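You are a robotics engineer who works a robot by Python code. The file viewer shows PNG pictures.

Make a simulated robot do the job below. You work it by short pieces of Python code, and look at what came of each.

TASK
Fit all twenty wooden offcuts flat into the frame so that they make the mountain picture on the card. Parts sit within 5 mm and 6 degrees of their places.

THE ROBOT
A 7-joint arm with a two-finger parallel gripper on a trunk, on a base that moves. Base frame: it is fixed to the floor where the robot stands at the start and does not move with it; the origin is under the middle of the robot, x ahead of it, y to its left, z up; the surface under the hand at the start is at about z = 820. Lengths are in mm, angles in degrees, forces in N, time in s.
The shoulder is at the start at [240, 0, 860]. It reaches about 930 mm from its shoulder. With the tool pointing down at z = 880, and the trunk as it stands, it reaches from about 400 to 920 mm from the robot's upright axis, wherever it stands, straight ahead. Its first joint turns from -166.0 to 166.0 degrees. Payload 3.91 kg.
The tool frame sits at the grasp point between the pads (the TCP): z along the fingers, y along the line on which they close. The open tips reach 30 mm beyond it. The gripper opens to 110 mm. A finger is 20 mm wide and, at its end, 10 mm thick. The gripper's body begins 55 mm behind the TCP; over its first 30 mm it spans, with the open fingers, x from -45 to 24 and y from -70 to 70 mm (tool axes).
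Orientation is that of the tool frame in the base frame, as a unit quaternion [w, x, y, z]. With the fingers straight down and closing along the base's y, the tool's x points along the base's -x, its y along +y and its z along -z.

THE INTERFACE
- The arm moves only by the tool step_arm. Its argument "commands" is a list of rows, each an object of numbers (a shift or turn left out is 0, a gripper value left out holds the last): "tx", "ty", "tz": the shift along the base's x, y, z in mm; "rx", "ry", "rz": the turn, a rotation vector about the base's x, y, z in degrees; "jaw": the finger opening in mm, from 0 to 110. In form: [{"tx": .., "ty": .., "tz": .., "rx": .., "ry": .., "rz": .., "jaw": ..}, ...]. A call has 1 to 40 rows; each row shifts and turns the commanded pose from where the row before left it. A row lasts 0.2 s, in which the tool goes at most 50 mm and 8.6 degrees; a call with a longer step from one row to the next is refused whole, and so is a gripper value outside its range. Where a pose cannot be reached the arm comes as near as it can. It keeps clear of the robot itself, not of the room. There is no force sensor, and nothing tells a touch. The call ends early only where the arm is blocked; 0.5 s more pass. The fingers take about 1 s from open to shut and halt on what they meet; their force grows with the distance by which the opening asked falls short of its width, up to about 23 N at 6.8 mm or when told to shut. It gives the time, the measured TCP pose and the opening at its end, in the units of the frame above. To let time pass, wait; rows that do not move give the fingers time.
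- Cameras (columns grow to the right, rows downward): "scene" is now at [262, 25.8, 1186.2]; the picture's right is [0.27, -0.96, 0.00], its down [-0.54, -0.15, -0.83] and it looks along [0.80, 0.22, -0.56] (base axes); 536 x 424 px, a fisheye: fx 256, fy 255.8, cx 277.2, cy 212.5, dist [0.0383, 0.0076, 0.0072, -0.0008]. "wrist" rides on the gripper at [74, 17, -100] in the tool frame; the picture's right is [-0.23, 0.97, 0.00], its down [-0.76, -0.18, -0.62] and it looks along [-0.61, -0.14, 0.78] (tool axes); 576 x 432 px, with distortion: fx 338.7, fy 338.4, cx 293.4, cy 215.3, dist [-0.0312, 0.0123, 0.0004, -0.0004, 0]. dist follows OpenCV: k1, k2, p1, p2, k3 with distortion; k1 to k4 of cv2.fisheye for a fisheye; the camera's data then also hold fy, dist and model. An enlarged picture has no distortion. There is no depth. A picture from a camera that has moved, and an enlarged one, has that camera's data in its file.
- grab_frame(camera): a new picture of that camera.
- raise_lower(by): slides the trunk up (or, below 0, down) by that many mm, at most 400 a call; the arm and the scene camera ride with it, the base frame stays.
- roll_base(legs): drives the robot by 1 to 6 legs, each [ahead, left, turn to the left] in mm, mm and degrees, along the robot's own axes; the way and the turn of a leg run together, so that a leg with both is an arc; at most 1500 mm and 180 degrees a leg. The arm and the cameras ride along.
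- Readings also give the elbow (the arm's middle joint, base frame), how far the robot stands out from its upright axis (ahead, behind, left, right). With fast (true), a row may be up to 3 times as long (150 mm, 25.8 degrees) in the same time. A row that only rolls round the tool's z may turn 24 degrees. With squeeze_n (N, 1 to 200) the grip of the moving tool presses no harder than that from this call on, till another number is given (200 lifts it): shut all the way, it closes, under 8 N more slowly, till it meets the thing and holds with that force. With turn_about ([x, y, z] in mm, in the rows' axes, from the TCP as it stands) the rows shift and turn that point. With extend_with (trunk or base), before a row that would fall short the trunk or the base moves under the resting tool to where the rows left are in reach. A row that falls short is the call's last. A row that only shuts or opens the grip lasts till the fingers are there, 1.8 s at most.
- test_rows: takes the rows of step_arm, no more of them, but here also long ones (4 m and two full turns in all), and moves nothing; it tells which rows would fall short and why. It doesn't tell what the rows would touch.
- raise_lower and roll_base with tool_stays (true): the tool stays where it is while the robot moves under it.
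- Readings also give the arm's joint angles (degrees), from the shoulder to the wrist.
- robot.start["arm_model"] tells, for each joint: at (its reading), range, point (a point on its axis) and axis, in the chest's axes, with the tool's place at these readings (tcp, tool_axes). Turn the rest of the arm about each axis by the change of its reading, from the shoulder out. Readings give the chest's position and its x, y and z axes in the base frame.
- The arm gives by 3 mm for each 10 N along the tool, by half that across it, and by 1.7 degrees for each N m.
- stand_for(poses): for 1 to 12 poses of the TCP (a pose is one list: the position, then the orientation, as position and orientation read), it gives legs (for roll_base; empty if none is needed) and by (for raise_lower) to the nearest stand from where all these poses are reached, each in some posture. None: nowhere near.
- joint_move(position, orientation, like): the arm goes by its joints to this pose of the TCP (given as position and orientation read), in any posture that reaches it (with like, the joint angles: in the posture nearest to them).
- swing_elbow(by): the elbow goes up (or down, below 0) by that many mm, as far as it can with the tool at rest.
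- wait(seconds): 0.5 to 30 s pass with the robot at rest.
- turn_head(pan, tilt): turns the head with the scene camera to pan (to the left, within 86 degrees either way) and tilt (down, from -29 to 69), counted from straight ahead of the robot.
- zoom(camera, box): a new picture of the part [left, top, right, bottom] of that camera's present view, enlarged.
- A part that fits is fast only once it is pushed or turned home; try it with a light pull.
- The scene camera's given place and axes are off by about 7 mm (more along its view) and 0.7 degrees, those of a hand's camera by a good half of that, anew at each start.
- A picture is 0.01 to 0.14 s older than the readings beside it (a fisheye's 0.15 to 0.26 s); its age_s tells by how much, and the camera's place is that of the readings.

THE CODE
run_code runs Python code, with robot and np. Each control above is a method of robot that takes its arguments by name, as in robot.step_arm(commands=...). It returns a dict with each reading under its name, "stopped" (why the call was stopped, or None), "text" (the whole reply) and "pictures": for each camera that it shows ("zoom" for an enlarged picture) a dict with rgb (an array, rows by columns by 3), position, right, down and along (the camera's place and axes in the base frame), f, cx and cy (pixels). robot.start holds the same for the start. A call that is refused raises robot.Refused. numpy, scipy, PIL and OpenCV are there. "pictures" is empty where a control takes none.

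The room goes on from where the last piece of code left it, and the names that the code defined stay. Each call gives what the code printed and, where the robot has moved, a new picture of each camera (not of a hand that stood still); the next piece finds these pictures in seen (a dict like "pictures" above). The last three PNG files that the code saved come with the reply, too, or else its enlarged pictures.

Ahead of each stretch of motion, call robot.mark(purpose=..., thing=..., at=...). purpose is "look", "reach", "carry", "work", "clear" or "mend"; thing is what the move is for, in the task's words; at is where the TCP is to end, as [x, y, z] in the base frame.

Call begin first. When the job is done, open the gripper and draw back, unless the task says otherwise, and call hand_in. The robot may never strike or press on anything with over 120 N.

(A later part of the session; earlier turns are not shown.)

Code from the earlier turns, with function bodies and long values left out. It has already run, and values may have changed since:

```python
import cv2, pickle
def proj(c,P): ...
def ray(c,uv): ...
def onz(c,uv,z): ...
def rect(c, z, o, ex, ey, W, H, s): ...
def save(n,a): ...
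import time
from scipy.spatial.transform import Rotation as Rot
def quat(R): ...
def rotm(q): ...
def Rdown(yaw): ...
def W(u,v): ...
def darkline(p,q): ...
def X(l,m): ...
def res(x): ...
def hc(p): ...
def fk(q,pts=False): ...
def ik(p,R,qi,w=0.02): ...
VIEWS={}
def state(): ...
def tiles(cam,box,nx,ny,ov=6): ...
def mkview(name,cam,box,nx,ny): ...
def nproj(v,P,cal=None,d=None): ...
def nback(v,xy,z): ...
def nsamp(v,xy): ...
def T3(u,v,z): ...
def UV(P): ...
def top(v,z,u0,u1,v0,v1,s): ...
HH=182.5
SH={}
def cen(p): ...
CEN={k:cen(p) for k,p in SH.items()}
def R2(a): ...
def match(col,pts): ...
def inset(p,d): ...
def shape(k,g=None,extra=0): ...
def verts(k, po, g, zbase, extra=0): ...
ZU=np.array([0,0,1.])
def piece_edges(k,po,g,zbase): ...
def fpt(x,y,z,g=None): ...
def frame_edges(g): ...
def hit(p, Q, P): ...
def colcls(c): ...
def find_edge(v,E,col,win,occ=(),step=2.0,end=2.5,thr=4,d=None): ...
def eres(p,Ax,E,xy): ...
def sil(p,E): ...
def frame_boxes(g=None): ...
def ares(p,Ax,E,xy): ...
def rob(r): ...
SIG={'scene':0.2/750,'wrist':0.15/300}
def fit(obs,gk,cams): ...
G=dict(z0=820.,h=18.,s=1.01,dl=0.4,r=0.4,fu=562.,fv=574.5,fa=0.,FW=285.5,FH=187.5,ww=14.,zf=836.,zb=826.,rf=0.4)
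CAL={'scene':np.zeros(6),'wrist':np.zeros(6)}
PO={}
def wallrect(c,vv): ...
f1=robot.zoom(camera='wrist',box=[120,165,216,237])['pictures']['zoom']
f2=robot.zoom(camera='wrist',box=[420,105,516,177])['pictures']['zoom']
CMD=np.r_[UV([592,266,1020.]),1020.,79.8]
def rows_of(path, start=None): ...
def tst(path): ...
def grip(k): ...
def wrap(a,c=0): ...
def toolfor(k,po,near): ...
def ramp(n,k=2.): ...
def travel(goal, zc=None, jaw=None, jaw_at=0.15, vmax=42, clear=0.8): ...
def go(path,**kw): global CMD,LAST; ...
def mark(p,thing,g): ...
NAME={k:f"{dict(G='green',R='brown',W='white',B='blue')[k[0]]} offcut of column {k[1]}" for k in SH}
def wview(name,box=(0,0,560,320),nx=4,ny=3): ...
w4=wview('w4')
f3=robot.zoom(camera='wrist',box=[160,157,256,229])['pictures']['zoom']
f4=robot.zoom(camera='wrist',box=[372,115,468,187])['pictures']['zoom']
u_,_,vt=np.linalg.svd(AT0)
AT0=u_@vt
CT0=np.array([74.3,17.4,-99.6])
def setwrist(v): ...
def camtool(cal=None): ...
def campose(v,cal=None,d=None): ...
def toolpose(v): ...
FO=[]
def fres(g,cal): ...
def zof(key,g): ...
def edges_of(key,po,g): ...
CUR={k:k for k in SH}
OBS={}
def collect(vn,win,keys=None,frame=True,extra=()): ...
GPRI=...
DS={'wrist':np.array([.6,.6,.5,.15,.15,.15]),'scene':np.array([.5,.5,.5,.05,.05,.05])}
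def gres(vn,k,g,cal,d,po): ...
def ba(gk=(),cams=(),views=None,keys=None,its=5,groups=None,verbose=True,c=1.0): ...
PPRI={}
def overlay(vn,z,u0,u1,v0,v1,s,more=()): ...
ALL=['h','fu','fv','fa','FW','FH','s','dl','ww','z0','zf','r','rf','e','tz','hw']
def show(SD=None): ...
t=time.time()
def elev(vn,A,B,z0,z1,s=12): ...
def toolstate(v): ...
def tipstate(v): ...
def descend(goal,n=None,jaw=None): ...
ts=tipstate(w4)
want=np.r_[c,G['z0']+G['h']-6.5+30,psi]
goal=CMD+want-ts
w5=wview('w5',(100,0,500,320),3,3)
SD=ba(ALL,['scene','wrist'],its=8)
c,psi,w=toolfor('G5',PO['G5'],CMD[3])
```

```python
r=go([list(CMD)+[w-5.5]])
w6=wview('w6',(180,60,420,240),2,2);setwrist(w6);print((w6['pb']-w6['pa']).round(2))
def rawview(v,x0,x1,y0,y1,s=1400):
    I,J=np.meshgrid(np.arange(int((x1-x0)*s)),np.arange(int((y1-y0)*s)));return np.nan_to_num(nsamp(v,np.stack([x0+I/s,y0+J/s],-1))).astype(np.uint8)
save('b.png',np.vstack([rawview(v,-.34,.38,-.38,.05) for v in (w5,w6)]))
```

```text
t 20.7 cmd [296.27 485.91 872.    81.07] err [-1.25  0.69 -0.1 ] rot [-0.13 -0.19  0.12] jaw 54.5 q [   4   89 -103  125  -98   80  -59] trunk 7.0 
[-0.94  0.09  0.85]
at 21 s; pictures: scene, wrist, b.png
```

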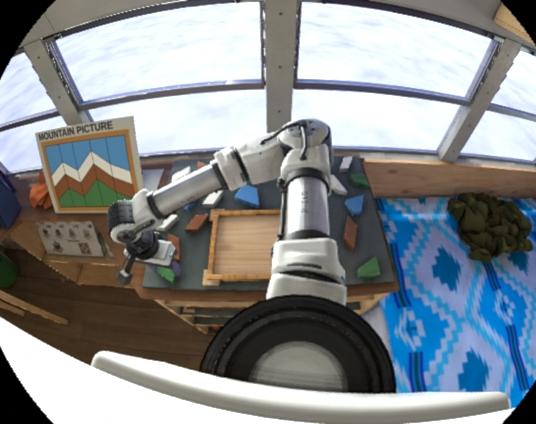

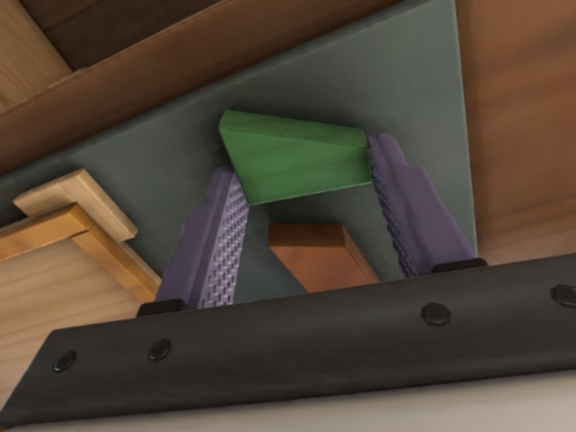

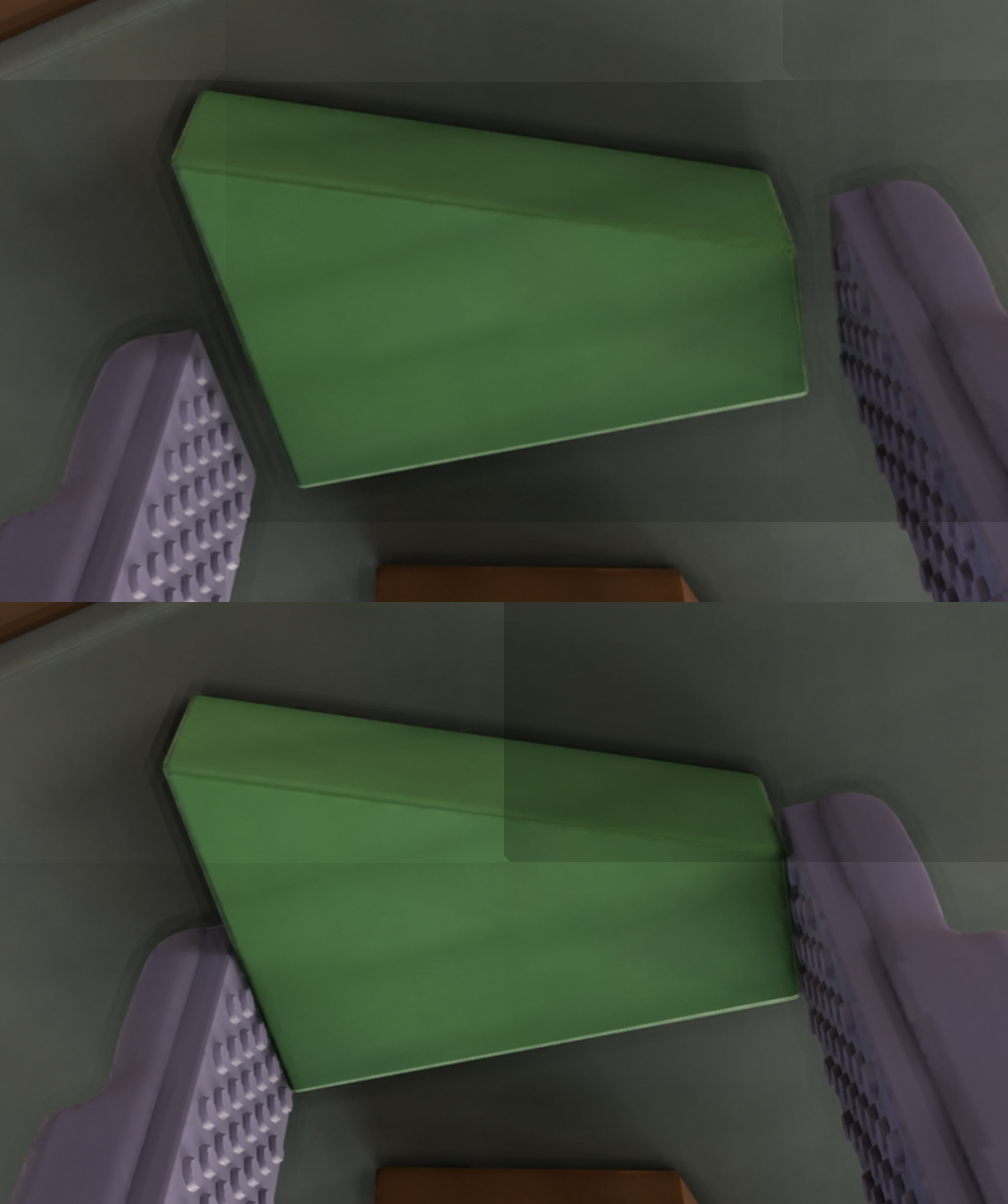

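```python
def zof(key,g): return g['z0'] if key[2:3] in ('','g') else g['zb']
def nominal(k): 
    p=R2(G['fa'])@((CEN[k]-[140,HH/2])*G['s']);return np.r_[p+[G['fu'],G['fv']],G['fa']]
def fit_piece(vn,key,wins=(2,0.8),pri=None):
    for win in wins:
        collect(vn,win,[key],frame=False)
        if pri is not None: PPRI[key]=pri
        SD=ba(views=[],keys=[key],groups=[(vn,key)],verbose=False,its=6)
    r=gres(vn,key,G,CAL,VIEWS[vn]['d'],PO[key]);return len(OBS[vn,key]),np.median(abs(r)).round(2),abs(r).max().round(1),SD['p',key].round(2)
HAND={}
def grasped(k,vn):
    v=VIEWS[vn];key=k+'g';PO[key]=PO[CUR[k]].copy();del CUR[k];v['keys']=list(CUR.values())+[key]
    print('grip fit',fit_piece(vn,key),'moved',(PO[key]-PO[k]).round(2));HAND.update(k=k,vn=vn,key=key,pose=np.r_[PO[key],0,0,0])
def held(v):
    # corners of the held piece (8x3) and its flat pose, for view v
    k=HAND['k'];P=verts(k,HAND['pose'],G,G['z0']);p0,A0=campose(VIEWS[HAND['vn']]);p1,A1=campose(v);Q=(P-p0)@A0.T@A1+p1
    a=shape(k);b=UV(Q[:4]+Q[4:])/2;am=a-a.mean(0);bm=b-b.mean(0);th=np.degrees(np.arctan2((am[:,0]*bm[:,1]-am[:,1]*bm[:,0]).sum(),(am*bm).sum()))
    return Q,np.r_[b.mean(0)-R2(th)@a.mean(0),th]
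def goal_for(v,target,zbot):
    # commanded pose that puts the held piece at the flat pose target, its underside at zbot
    Q,po=held(v);t,_=toolstate(v);dth=wrap(target[2]-po[2]);c=target[:2]+R2(dth)@(t[:2]-po[:2])
    return v['cmd']+np.r_[c-t[:2],zbot-Q[:4,2].mean(),dth]
w6['position'],w6['A'],w6['pa'],w6['d']=w5['position'],w5['A'],w5['pa'],w5['d'].copy()
grasped('G5','w6');OBS.pop(('w6','G5g'))
g=goal_for(w6,nominal('G5')+[-1,1,0],857);print(g)
mark('carry',NAME['G5'],g-[0,0,22,0])
r=go(travel(g,zc=905))
w7=wview('w7');setwrist(w7);print((w7['pb']-w7['pa']).round(2))
save('b.png',overlay('w7',843,540,860,420,680,5))
```

```text
grip fit (5, np.float64(0.15), np.float64(0.6), array([0.05, 0.05, 0.14])) moved [ 0.8  -0.08  0.18]
[671.75356981 487.61959343 898.48845104 -90.06334081]
t 26.4 cmd [671.75 487.62 898.49 -90.06] err [-1.32  0.15 -1.99] rot [-0.27 -0.24 -0.03] jaw 54.5 q [  81   90 -104  146 -102   83   55] trunk 7.0 
[-1.57 -0.78  1.92]
at 26 s; pictures: scene, wrist, b.png
```

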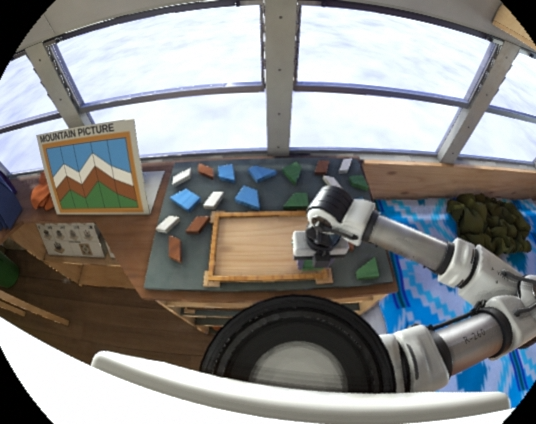

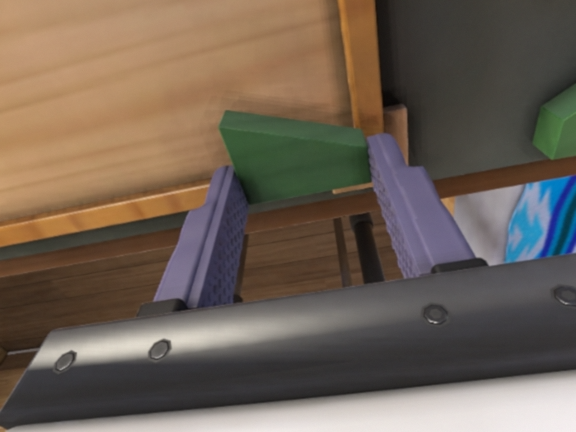

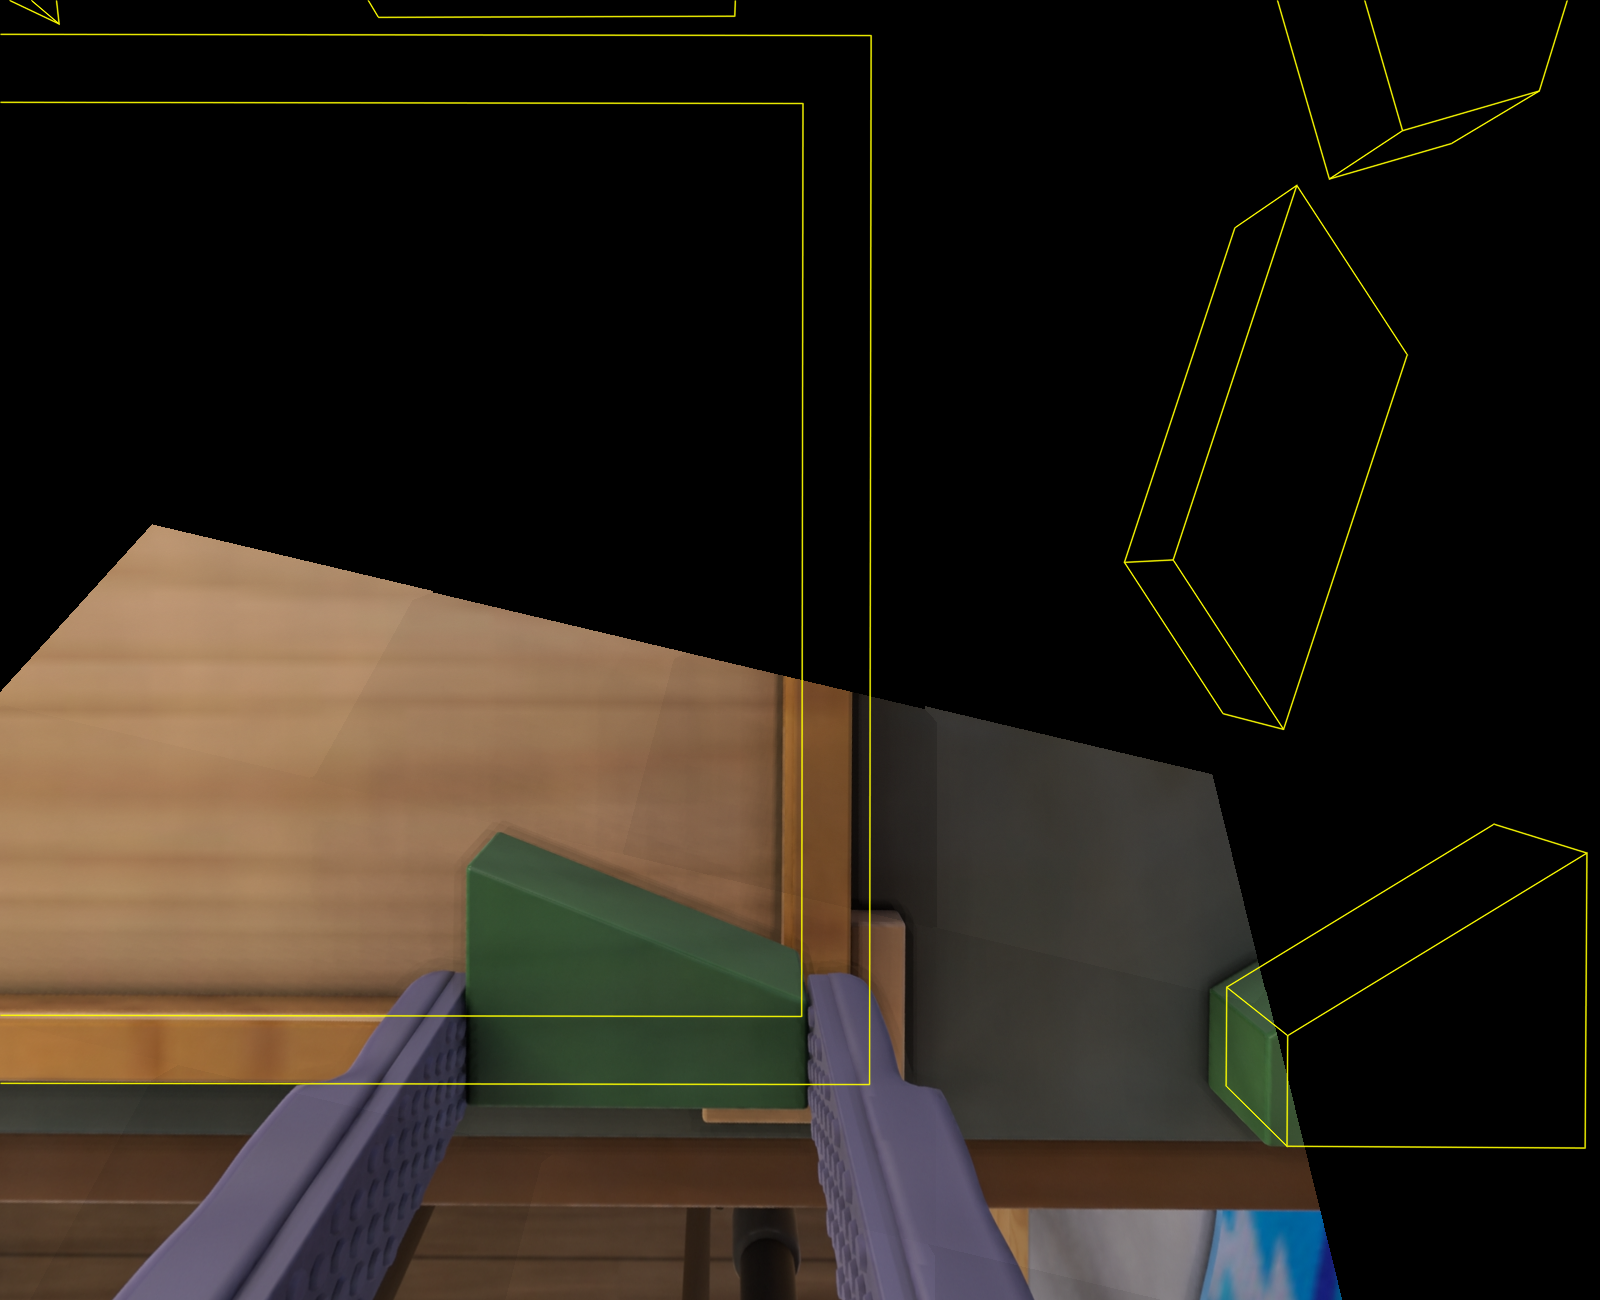

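```python
def setwrist(v):
    t=v['tiles'][0];Rb=np.array([t['right'],t['down'],t['along']]).T@AT0;Ra=rotm(v['read']['orientation']);c=v['cmd'];Rc=Rdown(c[3]-30)
    R=Rot.from_matrix(np.array([Ra,Rb,Rc])).mean().as_matrix();pa=np.array(v['read']['position'],float);pb=t['position']-R@CT0;pc=T3(*c[:3])
    v['raw']=[UV(x-pc).round(2).tolist()+[round((x-pc)[2],2)] for x in (pa,pb)]+[Rot.from_matrix(x@Rc.T).as_rotvec(degrees=True).round(2).tolist() for x in (Ra,Rb)]
    p=.3*pa+.2*pb+.5*pc;v['pa']=p;v['position']=p+R@CT0;v['A']=AT0@R.T;v.setdefault('d',np.zeros(6))
for n in ('w3','w4','w5','w7'):
    v=VIEWS[n];old=v['pa'].copy();setwrist(v);v['d'][:3]+=old-v['pa'];print(n,v['raw'])
def sync(a,b): a['position'],a['A'],a['pa'],a['d']=b['position'],b['A'],b['pa'],b['d'].copy()
s7=mkview('s7','scene',[140,150,400,298],4,2);s7['d']=np.zeros(6);print(s7['position'])
def collect(vn,win,keys=None,frame=True):
    v=VIEWS[vn];v.setdefault('keys',list(CUR.values()));p,A=campose(v);PV={k:verts(k[:2],PO[k],G,zof(k,G)) for k in v['keys']};FB=frame_boxes();ex=v.get('occ',[])
    for k in (v['keys'] if keys is None else keys)+(['F'] if frame else []):
        OBS.pop((vn,k),None);ob=[]
        if k!='F':
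            xy=nproj(v,PV[k])
            if not np.isfinite(nsamp(v,xy)).any(): continue
            occ=[PV[j] for j in PV if j!=k and np.linalg.norm(PO[j][:2]-PO[k][:2])<130]+FB+ex
        else: occ=list(PV.values())+ex
        for i,E in enumerate(edges_of(k,PO.get(k),G)):
            if sil(p,E):
                xy=find_edge(v,E,k[0],win,occ) if k!='F' else find_edge(v,E,'F',win,occ,step=3,end=35 if i>3 else 5)
                if xy is not None: ob.append((i,xy[[0,len(xy)//2,-1]],min(1,len(xy)/8),xy))
        if ob: OBS[(vn,k)]=ob
w7['d']=np.r_[T3(3.3,0,0),0,0,0];w7['occ']=[held(w7)[0]]
collect('w7',2.5);collect('s7',3)
ba(ALL,['scene','wrist'],its=4)
for n in ('w7','s7'): collect(n,1.2)
SD=ba(ALL,['scene','wrist'],its=8);show(SD);print({n:np.r_[UV(v['d'][:3]),v['d'][2:]].round(2) for n,v in VIEWS.items()})
save('b.png',overlay('w7',843,540,860,420,570,5));save('a.png',overlay('s7',848,200,940,410,950,2))
```

```text
w3 [[0.0, 0.0, np.float64(0.0)], [-0.19, 0.39, np.float64(-0.21)], [0.0, 0.0, -0.0], [-0.01, 0.01, 0.05]]
w4 [[-0.57, 0.23, np.float64(-0.2)], [-2.97, 0.62, np.float64(-0.59)], [-0.26, -0.25, -0.24], [-0.26, -0.18, -0.19]]
w5 [[-1.11, 0.66, np.float64(-0.1)], [-2.15, 0.3, np.float64(0.73)], [-0.21, -0.1, 0.12], [-0.1, -0.23, 0.23]]
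w7 [[-1.32, 0.15, np.float64(-1.99)], [-2.4, -1.19, np.float64(-0.14)], [-0.36, -0.07, -0.03], [-0.25, -0.09, -0.03]]
[ 614.9  -79.3 1461.7]
ba n 344 med 0.4 p90 1.63 step 0.236
ba n 344 med 0.36 p90 1.48 step 0.012
{'z0': 831.841, 'h': 17.411, 's': 0.988, 'dl': 0.45, 'r': 0.434, 'fu': 559.262, 'fv': 567.203, 'fa': -0.095, 'FW': 276.503, 'FH': 181.497, 'ww': 13.676, 'zf': 844.002, 'zb': 834.839, 'rf': 0.445, 'e': 1.064, 'tz': 29.902, 'hw': 9.733}
cal {'scene': array([-4.26,  2.18, 11.54, -0.02,  0.49, -0.21]), 'wrist': array([-4.3 , -0.86,  0.83,  0.21, -0.22, -0.02])} [ 75.43  13.25 -98.42]
{'h': array([0.06]), 'fu': array([0.39]), 'fv': array([0.39]), 'fa': array([0.09]), 'FW': array([0.54]), 'FH': array([0.34]), 's': array([0.]), 'dl': array([0.05]), 'ww': array([0.22]), 'z0': array([0.74]), 'zf': array([0.77]), 'r': array([0.06]), 'rf': array([0.15]), 'e': array([0.18]), 'tz': array([0.49]), 'hw': array([0.07]), 'scene': array([0.78, 0.81, 1.1 , 0.06, 0.07, 0.07]), 'wrist': array([0.3 , 0.42, 0.66, 0.1 , 0.1 , 0.06])}
{'s3': array([ 0.22,  0.04,  0.15, -0.01,  0.01, -0.09]), 'w3': array([-0.13,  0.03, -0.1 ,  0.02,  0.  ,  0.05]), 's4': array([-0.3 , -0.06, -0.13,  0.  , -0.02,  0.05]), 'w4': array([-0.37,  0.18, -0.05, -0.08, -0.04, -0.05]), 'w5': array([ 0.24, -0.17,  0.19, -0.03, -0.  , -0.  ]), 'w6': array([ 0.52, -0.54,  0.02, -0.03,  0.02, -0.05]), 'w7': array([ 0.35, -0.07,  0.03, -0.02,  0.  ,  0.05]), 's7': array([ 0.01,  0.04, -0.11,  0.  ,  0.  ,  0.04])}
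at 26 s; pictures: b.png, a.png
```

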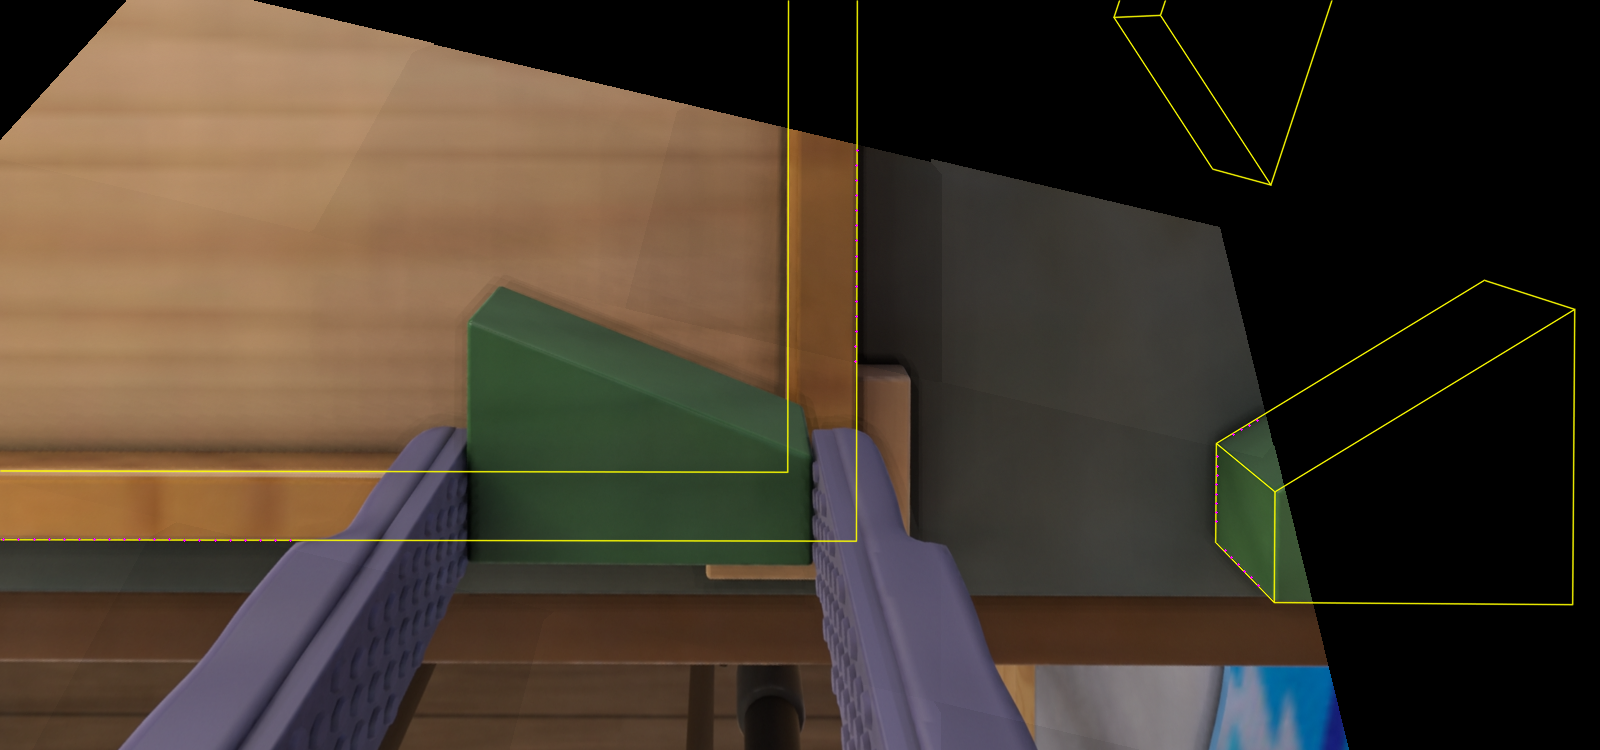

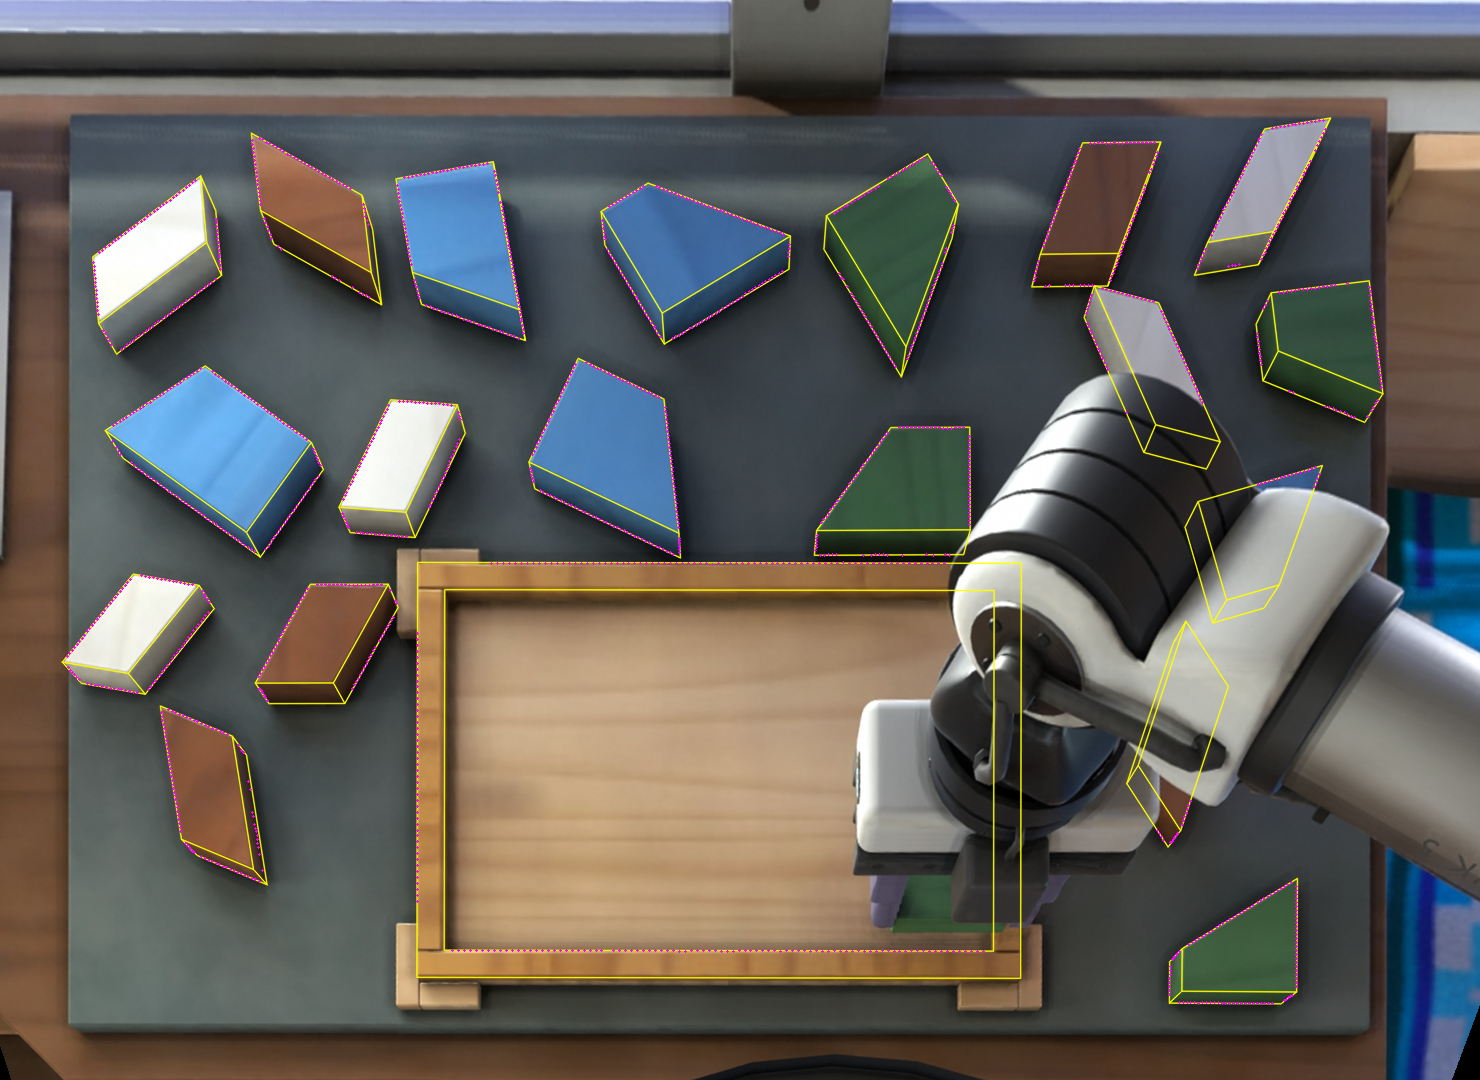

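```python
G.update(sy=1.,bs=0.);GPRI.update(sy=(1,.003),bs=(0,.2))
def shape(k,g=None,extra=0):
    g=g or G;return inset((SH[k]-CEN[k])*[g['s'],g['s']*g['sy']],g['dl']+extra)
def nominal(k): 
    p=R2(G['fa'])@((CEN[k]-[140,HH/2])*[G['s'],G['s']*G['sy']]);return np.r_[p+[G['fu'],G['fv']],G['fa']]
def gres(vn,k,g,cal,d,po):
    v=VIEWS[vn];p,A=campose(v,cal,d);ED=edges_of(k,po,g);r=[];sc=v['cam']=='scene'
    for i,xy,w,_ in OBS[(vn,k)]:
        dist=np.linalg.norm((ED[i][0]+ED[i][1])/2-p);sg=SIG['scene'] if sc else 0.15/max(150,v.get('dist',200))
        r.append((eres(p,A,ED[i],xy)/dist-(g['bs']/750 if sc and k!='F' else 0))/sg*np.sqrt(w))
    return np.concatenate(r)
import inspect,types
def ba(gk=(),cams=(),views=None,keys=None,its=5,groups=None,verbose=True,c=1.0):
    groups=list(OBS) if groups is None else groups
    views=sorted({a for a,b in groups}) if views is None else views;keys=sorted({b for a,b in groups}-{'F'}) if keys is None else keys
    idx={};n=0
    for nm,sz in [(('g',k),1) for k in gk]+[(('c',k),6) for k in cams]+[(('v',k),6) for k in views]+[(('p',k),len(PO[k])) for k in keys]: idx[nm]=np.arange(n,n+sz);n+=sz
    for it in range(its):
        H=np.zeros((n,n));b=np.zeros(n);allr=[];eps=1e-5
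        for vn,k in groups:
            d=VIEWS[vn]['d'];po=PO.get(k);cm=VIEWS[vn]['cam'];r=gres(vn,k,G,CAL,d,po);J=[];I=[]
            for q in gk:
                if q in (('fu','fv','fa','FW','FH','ww','zf','rf') if k=='F' else ('h','s','sy','bs','dl','r','z0' if k[2:3] in ('','g') else 'zb')): J.append(gres(vn,k,{**G,q:G[q]+eps},CAL,d,po));I.append(idx['g',q][0])
            for j in range(6):
                e=np.eye(6)[j]*eps
                if cm in cams: J.append(gres(vn,k,G,{**CAL,cm:CAL[cm]+e},d,po));I.append(idx['c',cm][j])
                if ('v',vn) in idx: J.append(gres(vn,k,G,CAL,d+e,po));I.append(idx['v',vn][j])
                if ('p',k) in idx and j<len(po): J.append(gres(vn,k,G,CAL,d,po+e[:len(po)]));I.append(idx['p',k][j])
            allr.append(r)
            if not J: continue
            J=(np.array(J)-r).T/eps;cc=c*max(1,4/(1+it)**1.5);w=1/(1+(r/cc)**2)
            H[np.ix_(I,I)]+=J.T@(J*w[:,None]);b[I]+=J.T@(w*r)
        def pri(I,r,sg): H[I,I]+=1/np.square(sg);b[I]+=r/np.square(sg)
        for q in gk: pri(idx['g',q],G[q]-GPRI[q][0],GPRI[q][1])
        for cm in cams: pri(idx['c',cm],CAL[cm],np.array([5,5,9,.5,.5,.5]) if cm=='scene' else np.array([3,3,4,.4,.4,.4]))
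        for vn in views: d0,sg=VIEWS[vn].get('pri',(0,DS[VIEWS[vn]['cam']]));pri(idx['v',vn],VIEWS[vn]['d']-d0,sg)
        for k in keys:
            p0,sg=PPRI.get(k,(PO[k],np.full(len(PO[k]),5.)));pri(idx['p',k],PO[k]-p0,sg)
        if 'wrist' in cams:
            r=fres(G,CAL);J=[];I=[]
            for q in ('e','tz','hw'):
                if q in gk: J.append(fres({**G,q:G[q]+eps},CAL));I.append(idx['g',q][0])
            for j in range(6): J.append(fres(G,{**CAL,'wrist':CAL['wrist']+np.eye(6)[j]*eps}));I.append(idx['c','wrist'][j])
            J=(np.array(J)-r).T/eps;H[np.ix_(I,I)]+=J.T@J;b[I]+=J.T@r
        dx=-np.linalg.solve(H,b)
        for (t,k),I in idx.items():
            if t=='g': G[k]=G[k]+dx[I][0]
            elif t=='c': CAL[k]=CAL[k]+dx[I]
            elif t=='v': VIEWS[k]['d']=VIEWS[k]['d']+dx[I]
            else: PO[k]=PO[k]+dx[I]
    r=np.concatenate(allr) if allr else np.zeros(3);sd=np.sqrt(np.diag(np.linalg.inv(H)));SD={k:sd[I] for k,I in idx.items()}
    if verbose: print('ba n',len(r)//3,'med',np.median(abs(r)).round(2),'p90',np.percentile(abs(r),90).round(2),'step',abs(dx).max().round(3))
    return SD
ALL+=['sy','bs']
SD=ba(ALL,['scene','wrist'],its=8);show(SD)
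print('picture',280*G['s'],HH*G['s']*G['sy'],'wall gaps',(G['FW']-280*G['s'])/2+G['dl'],(G['FH']-HH*G['s']*G['sy'])/2+G['dl'])
def recheck(vn):
    # the held piece in the pictures of vn, against its pose at the grip
    k=HAND['k'];a=VIEWS[HAND['vn']];VIEWS['tmp']={**a,'tiles':VIEWS[vn]['tiles'],'keys':[k+'g2']};p0=np.r_[PO[HAND['key']],0,0,0];PO[k+'g2']=p0.copy()
    print('in hand',fit_piece('tmp',k+'g2',(1.5,.6),(p0,np.array([.5,.5,.5,.15,.5,.5]))),'shift',(PO[k+'g2']-p0).round(2));OBS.pop(('tmp',k+'g2'),None);return PO[k+'g2'].copy()
sync(w6,w5);print(fit_piece('w6','G5g'));OBS.pop(('w6','G5g'));HAND['pose']=np.r_[PO['G5g'],0,0,0];recheck('w7')
print(held(w7),nominal('G5'))
save('a.png',elev('w7',fpt(20,-G['FH']/2,0),fpt(70,-G['FH']/2,0),825,850,20))
```

```text
ba n 344 med 0.34 p90 1.43 step 0.01
{'z0': 831.906, 'h': 17.411, 's': 0.988, 'dl': 0.508, 'r': 0.459, 'fu': 559.17, 'fv': 567.23, 'fa': -0.093, 'FW': 276.389, 'FH': 181.46, 'ww': 13.717, 'zf': 843.955, 'zb': 834.839, 'rf': 0.445, 'e': 1.038, 'tz': 29.94, 'hw': 9.731, 'sy': 1.004, 'bs': 0.02}
cal {'scene': array([-4.4 ,  2.45, 11.7 ,  0.  ,  0.5 , -0.21]), 'wrist': array([-4.37, -0.98,  0.93,  0.18, -0.19, -0.01])} [ 75.48  13.19 -98.26]
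{'h': array([0.07]), 'fu': array([0.39]), 'fv': array([0.39]), 'fa': array([0.09]), 'FW': array([0.54]), 'FH': array([0.34]), 's': array([0.]), 'dl': array([0.05]), 'ww': array([0.22]), 'z0': array([0.74]), 'zf': array([0.78]), 'r': array([0.06]), 'rf': array([0.15]), 'e': array([0.18]), 'tz': array([0.49]), 'hw': array([0.07]), 'sy': array([0.]), 'bs': array([0.02]), 'scene': array([0.79, 0.81, 1.11, 0.06, 0.07, 0.07]), 'wrist': array([0.3 , 0.42, 0.66, 0.11, 0.1 , 0.06])}
picture 276.7005306714733 181.0543079717707 wall gaps 0.3526991647098042 0.7112499594649505
(5, np.float64(0.18), np.float64(0.6), array([0.05, 0.05, 0.13]))
in hand (5, np.float64(0.33), np.float64(0.8), array([0.06, 0.07, 0.19, 0.12, 0.45, 0.34])) shift [-0.05  0.1  -0.11 -0.09 -0.06 -0.35]
(array([[796.95016197,  93.00984038, 857.37992358],
       [844.70584246,  65.30196681, 857.69671069],
       [853.33838078,  80.17986546, 857.64049925],
       [816.48476339, 126.67708974, 857.25272252],
       [796.89230875,  93.1091905 , 874.79098716],
       [844.64798924,  65.40131693, 875.10777427],
       [853.28052756,  80.27921558, 875.05156284],
       [816.42691018, 126.77643986, 874.6637861 ]]), array([ 6.67701588e+02,  4.93751782e+02, -1.22695829e-01])) [ 6.65722980e+02  4.91788139e+02 -9.33263096e-02]
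at 26 s; pictures: a.png
```

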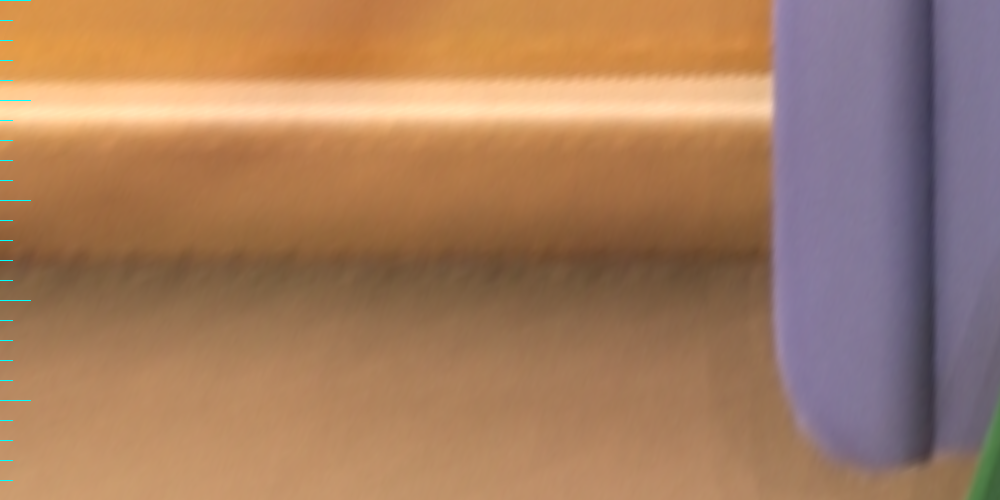

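```python
G['zb']=837.0;GPRI['zb']=(837,1.5)
def insert_path(g,off,zin):
    # come down beside the place by off, and close up to it once under the height zin (a TCP height)
    s=CMD.copy();a=g+[off[0],off[1],0,0];P=[]
    for f,h in ((.15,.6),(.45,1),(.78,1),(1,1)): P.append(np.r_[s[:2]+(a[:2]-s[:2])*h,s[2]+(zin-s[2])*f,s[3]+(a[3]-s[3])*h])
    for f,h in ((.55,.3),(.88,.8),(1,1)): P.append(np.r_[a[:2]+(g[:2]-a[:2])*h,zin+(g[2]-zin)*f,g[3]])
    return [list(p) for p in P]
tg=nominal('G5')+[0,-.35,0];g=goal_for(w7,tg,837.3);print(g)
mark('carry',NAME['G5'],g)
r=go(insert_path(g,(-1.2,1.2),g[2]+3.5))
def locate(vn,prev=None,wins=(2.5,1.0)):
    v=VIEWS[vn];setwrist(v)
    if prev is not None: v['d']=VIEWS[prev]['d'].copy()
    for win in wins:
        if HAND: v['occ']=[held(v)[0]]
        collect(vn,win);gr=[q for q in OBS if q[0]==vn];SD=ba(views=[vn],keys=[],groups=gr,verbose=False,its=6)
    r=np.concatenate([gres(vn,k,G,CAL,v['d'],PO.get(k)) for _,k in gr]) if gr else np.zeros(3)
    print(vn,'edges',{k:len(OBS[vn,k]) for _,k in gr},'res',np.median(abs(r)).round(2),np.percentile(abs(r),90).round(1),'sd',SD['v',vn].round(2),'tip-cmd',(tipstate(v)-v['cmd']).round(2))
w8=wview('w8');locate('w8','w7');print(w8['raw']);recheck('w8');Q,po=held(w8);print(po-tg,Q[:4,2])
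def hedges(v):
    Q=held(v)[0];return [(Q[4+i],Q[4+(i+1)%4],ZU,ZU) for i in range(4)]+[(Q[i],Q[(i+1)%4],ZU,ZU) for i in range(4)]
save('b.png',overlay('w8',844,590,740,440,550,10,hedges(w8)))
```

```text
[669.7782337  485.30771631 878.29598703 -90.03397129]
t 27.9 cmd [669.78 485.31 878.3  -90.03] err [-1.23  0.33  1.6 ] rot [-0.11 -0.2  -0.06] jaw 54.5 q [  81   88 -108  145 -106   82   56] trunk 0.0 
w8 edges {'F': 2} res 0.23 0.4 sd [0.17 0.33 0.43 0.14 0.13 0.09] tip-cmd [-0.89  0.22  0.29  0.1 ]
[[-1.23, 0.33, np.float64(1.6)], [-3.32, -0.71, np.float64(-0.23)], [-0.2, -0.11, -0.06], [-0.21, -0.1, 0.07]]
in hand (4, np.float64(0.53), np.float64(2.8), array([0.08, 0.08, 0.2 , 0.14, 0.45, 0.35])) shift [-0.16  0.13  0.07 -0.04 -0.21  0.07]
[-0.37927096  0.55592943  0.07406027] [838.08671926 838.34073385 838.31131399 838.02014494]
at 28 s; pictures: scene, wrist, b.png
```

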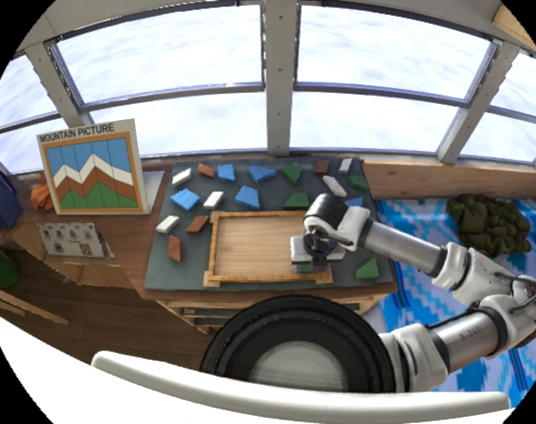

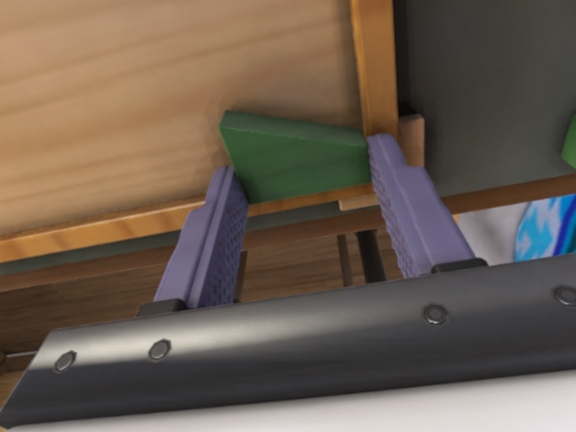

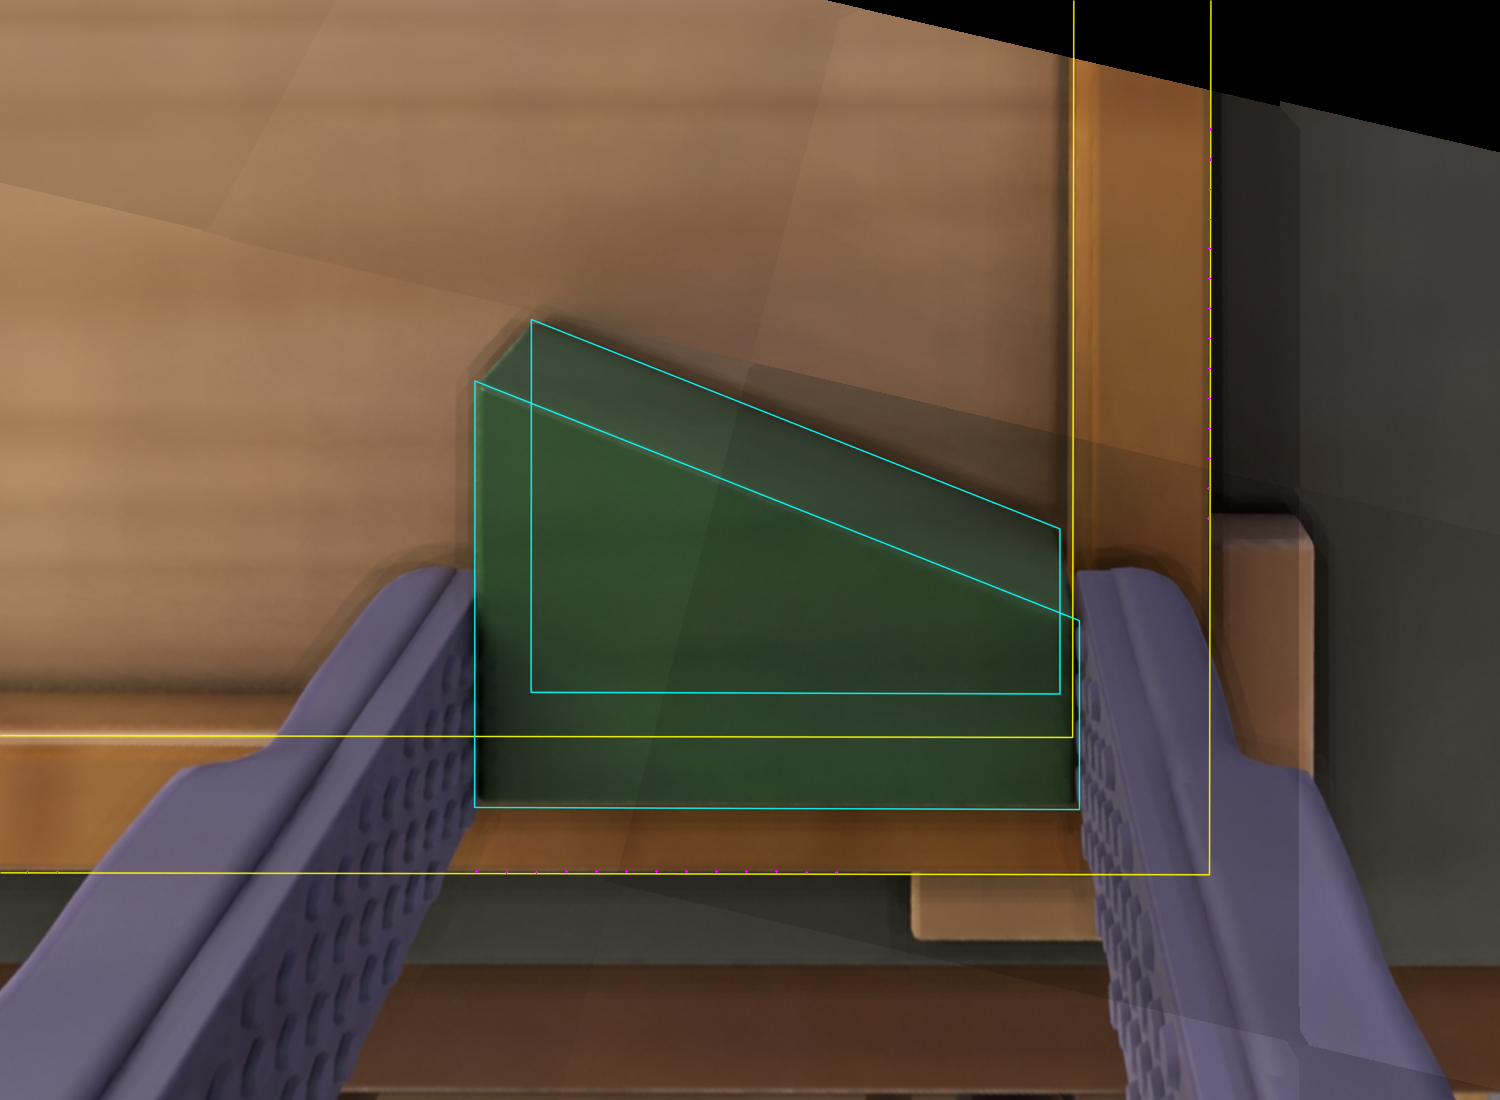

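```python
def release(vprev,name,extra=6):
    k=HAND['k'];po=held(VIEWS[vprev])[1];mark('clear',NAME[k],CMD+[0,0,30,0])
    go([list(CMD)+[grip(k)[2]+extra]]);HAND.clear();PO[k+'p']=po;CUR[k]=k+'p'
    v=wview(name,(40,0,520,320),3,3);setwrist(v);sync(v,VIEWS[vprev]);v['keys']=list(CUR.values())
    print('placed',k,fit_piece(name,k+'p',(2.5,1)),'moved',(PO[k+'p']-po).round(2),'from nominal',(PO[k+'p']-nominal(k)).round(2));return v
w9=release('w8','w9')
collect('w9',1)
SD=ba(['zb'],views=[],keys=['G5p'],groups=[('w9','G5p')]);print(G['zb'],SD,PO['G5p']-nominal('G5'))
save('b.png',np.vstack([rawview(v,-.34,.38,-.38,.05) for v in (w8,w9)]))
def hover(k,near,opening=10,depth=5.):
    c,psi,w=toolfor(k,PO[CUR[k]],near);g=np.r_[c+[.6,0],G['z0']+G['h']+30+24,psi];mark('reach',NAME[k],[*c,G['z0']+G['h']+30-depth])
    go(travel(g,zc=max(g[2],CMD[2]),jaw=w+opening))
hover('G1',-90)
w10=wview('w10');locate('w10');print(w10['raw'])
```

```text
t 28.7 cmd [669.78 485.31 878.3  -90.03] err [-1.28  0.42  1.5 ] rot [-0.27 -0.24 -0.06] jaw 61.3 q [  81   88 -108  145 -106   82   56] trunk 0.0 
placed G5 (6, np.float64(0.66), np.float64(1.9), array([0.05, 0.06, 0.15])) moved [-0.05 -0.54  0.04] from nominal [-0.43 -0.34  0.11]
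ba n 6 med 0.22 p90 0.68 step 0.0
837.5914588229588 {('g', 'zb'): array([0.16342188]), ('p', 'G5p'): array([0.04847533, 0.09208261, 0.13109431])} [-0.31747366 -0.08798649  0.03087069]
t 31.0 cmd [819.33 466.25 903.32 -90.49] err [-3.21 -0.02 -0.32] rot [-0.06 -0.1   0.08] jaw 67.4 q [ 101   94 -103  135  -97   78   24] trunk 0.0 
w10 edges {'G1': 6, 'G5p': 3, 'F': 2} res 0.36 1.3 sd [0.12 0.16 0.18 0.11 0.11 0.05] tip-cmd [-1.46 -0.87 -0.32  0.05]
[[-3.21, -0.02, np.float64(-0.32)], [-2.95, -1.76, np.float64(0.48)], [-0.1, -0.06, 0.08], [-0.03, -0.09, 0.1]]
at 31 s; pictures: scene, wrist, b.png
```

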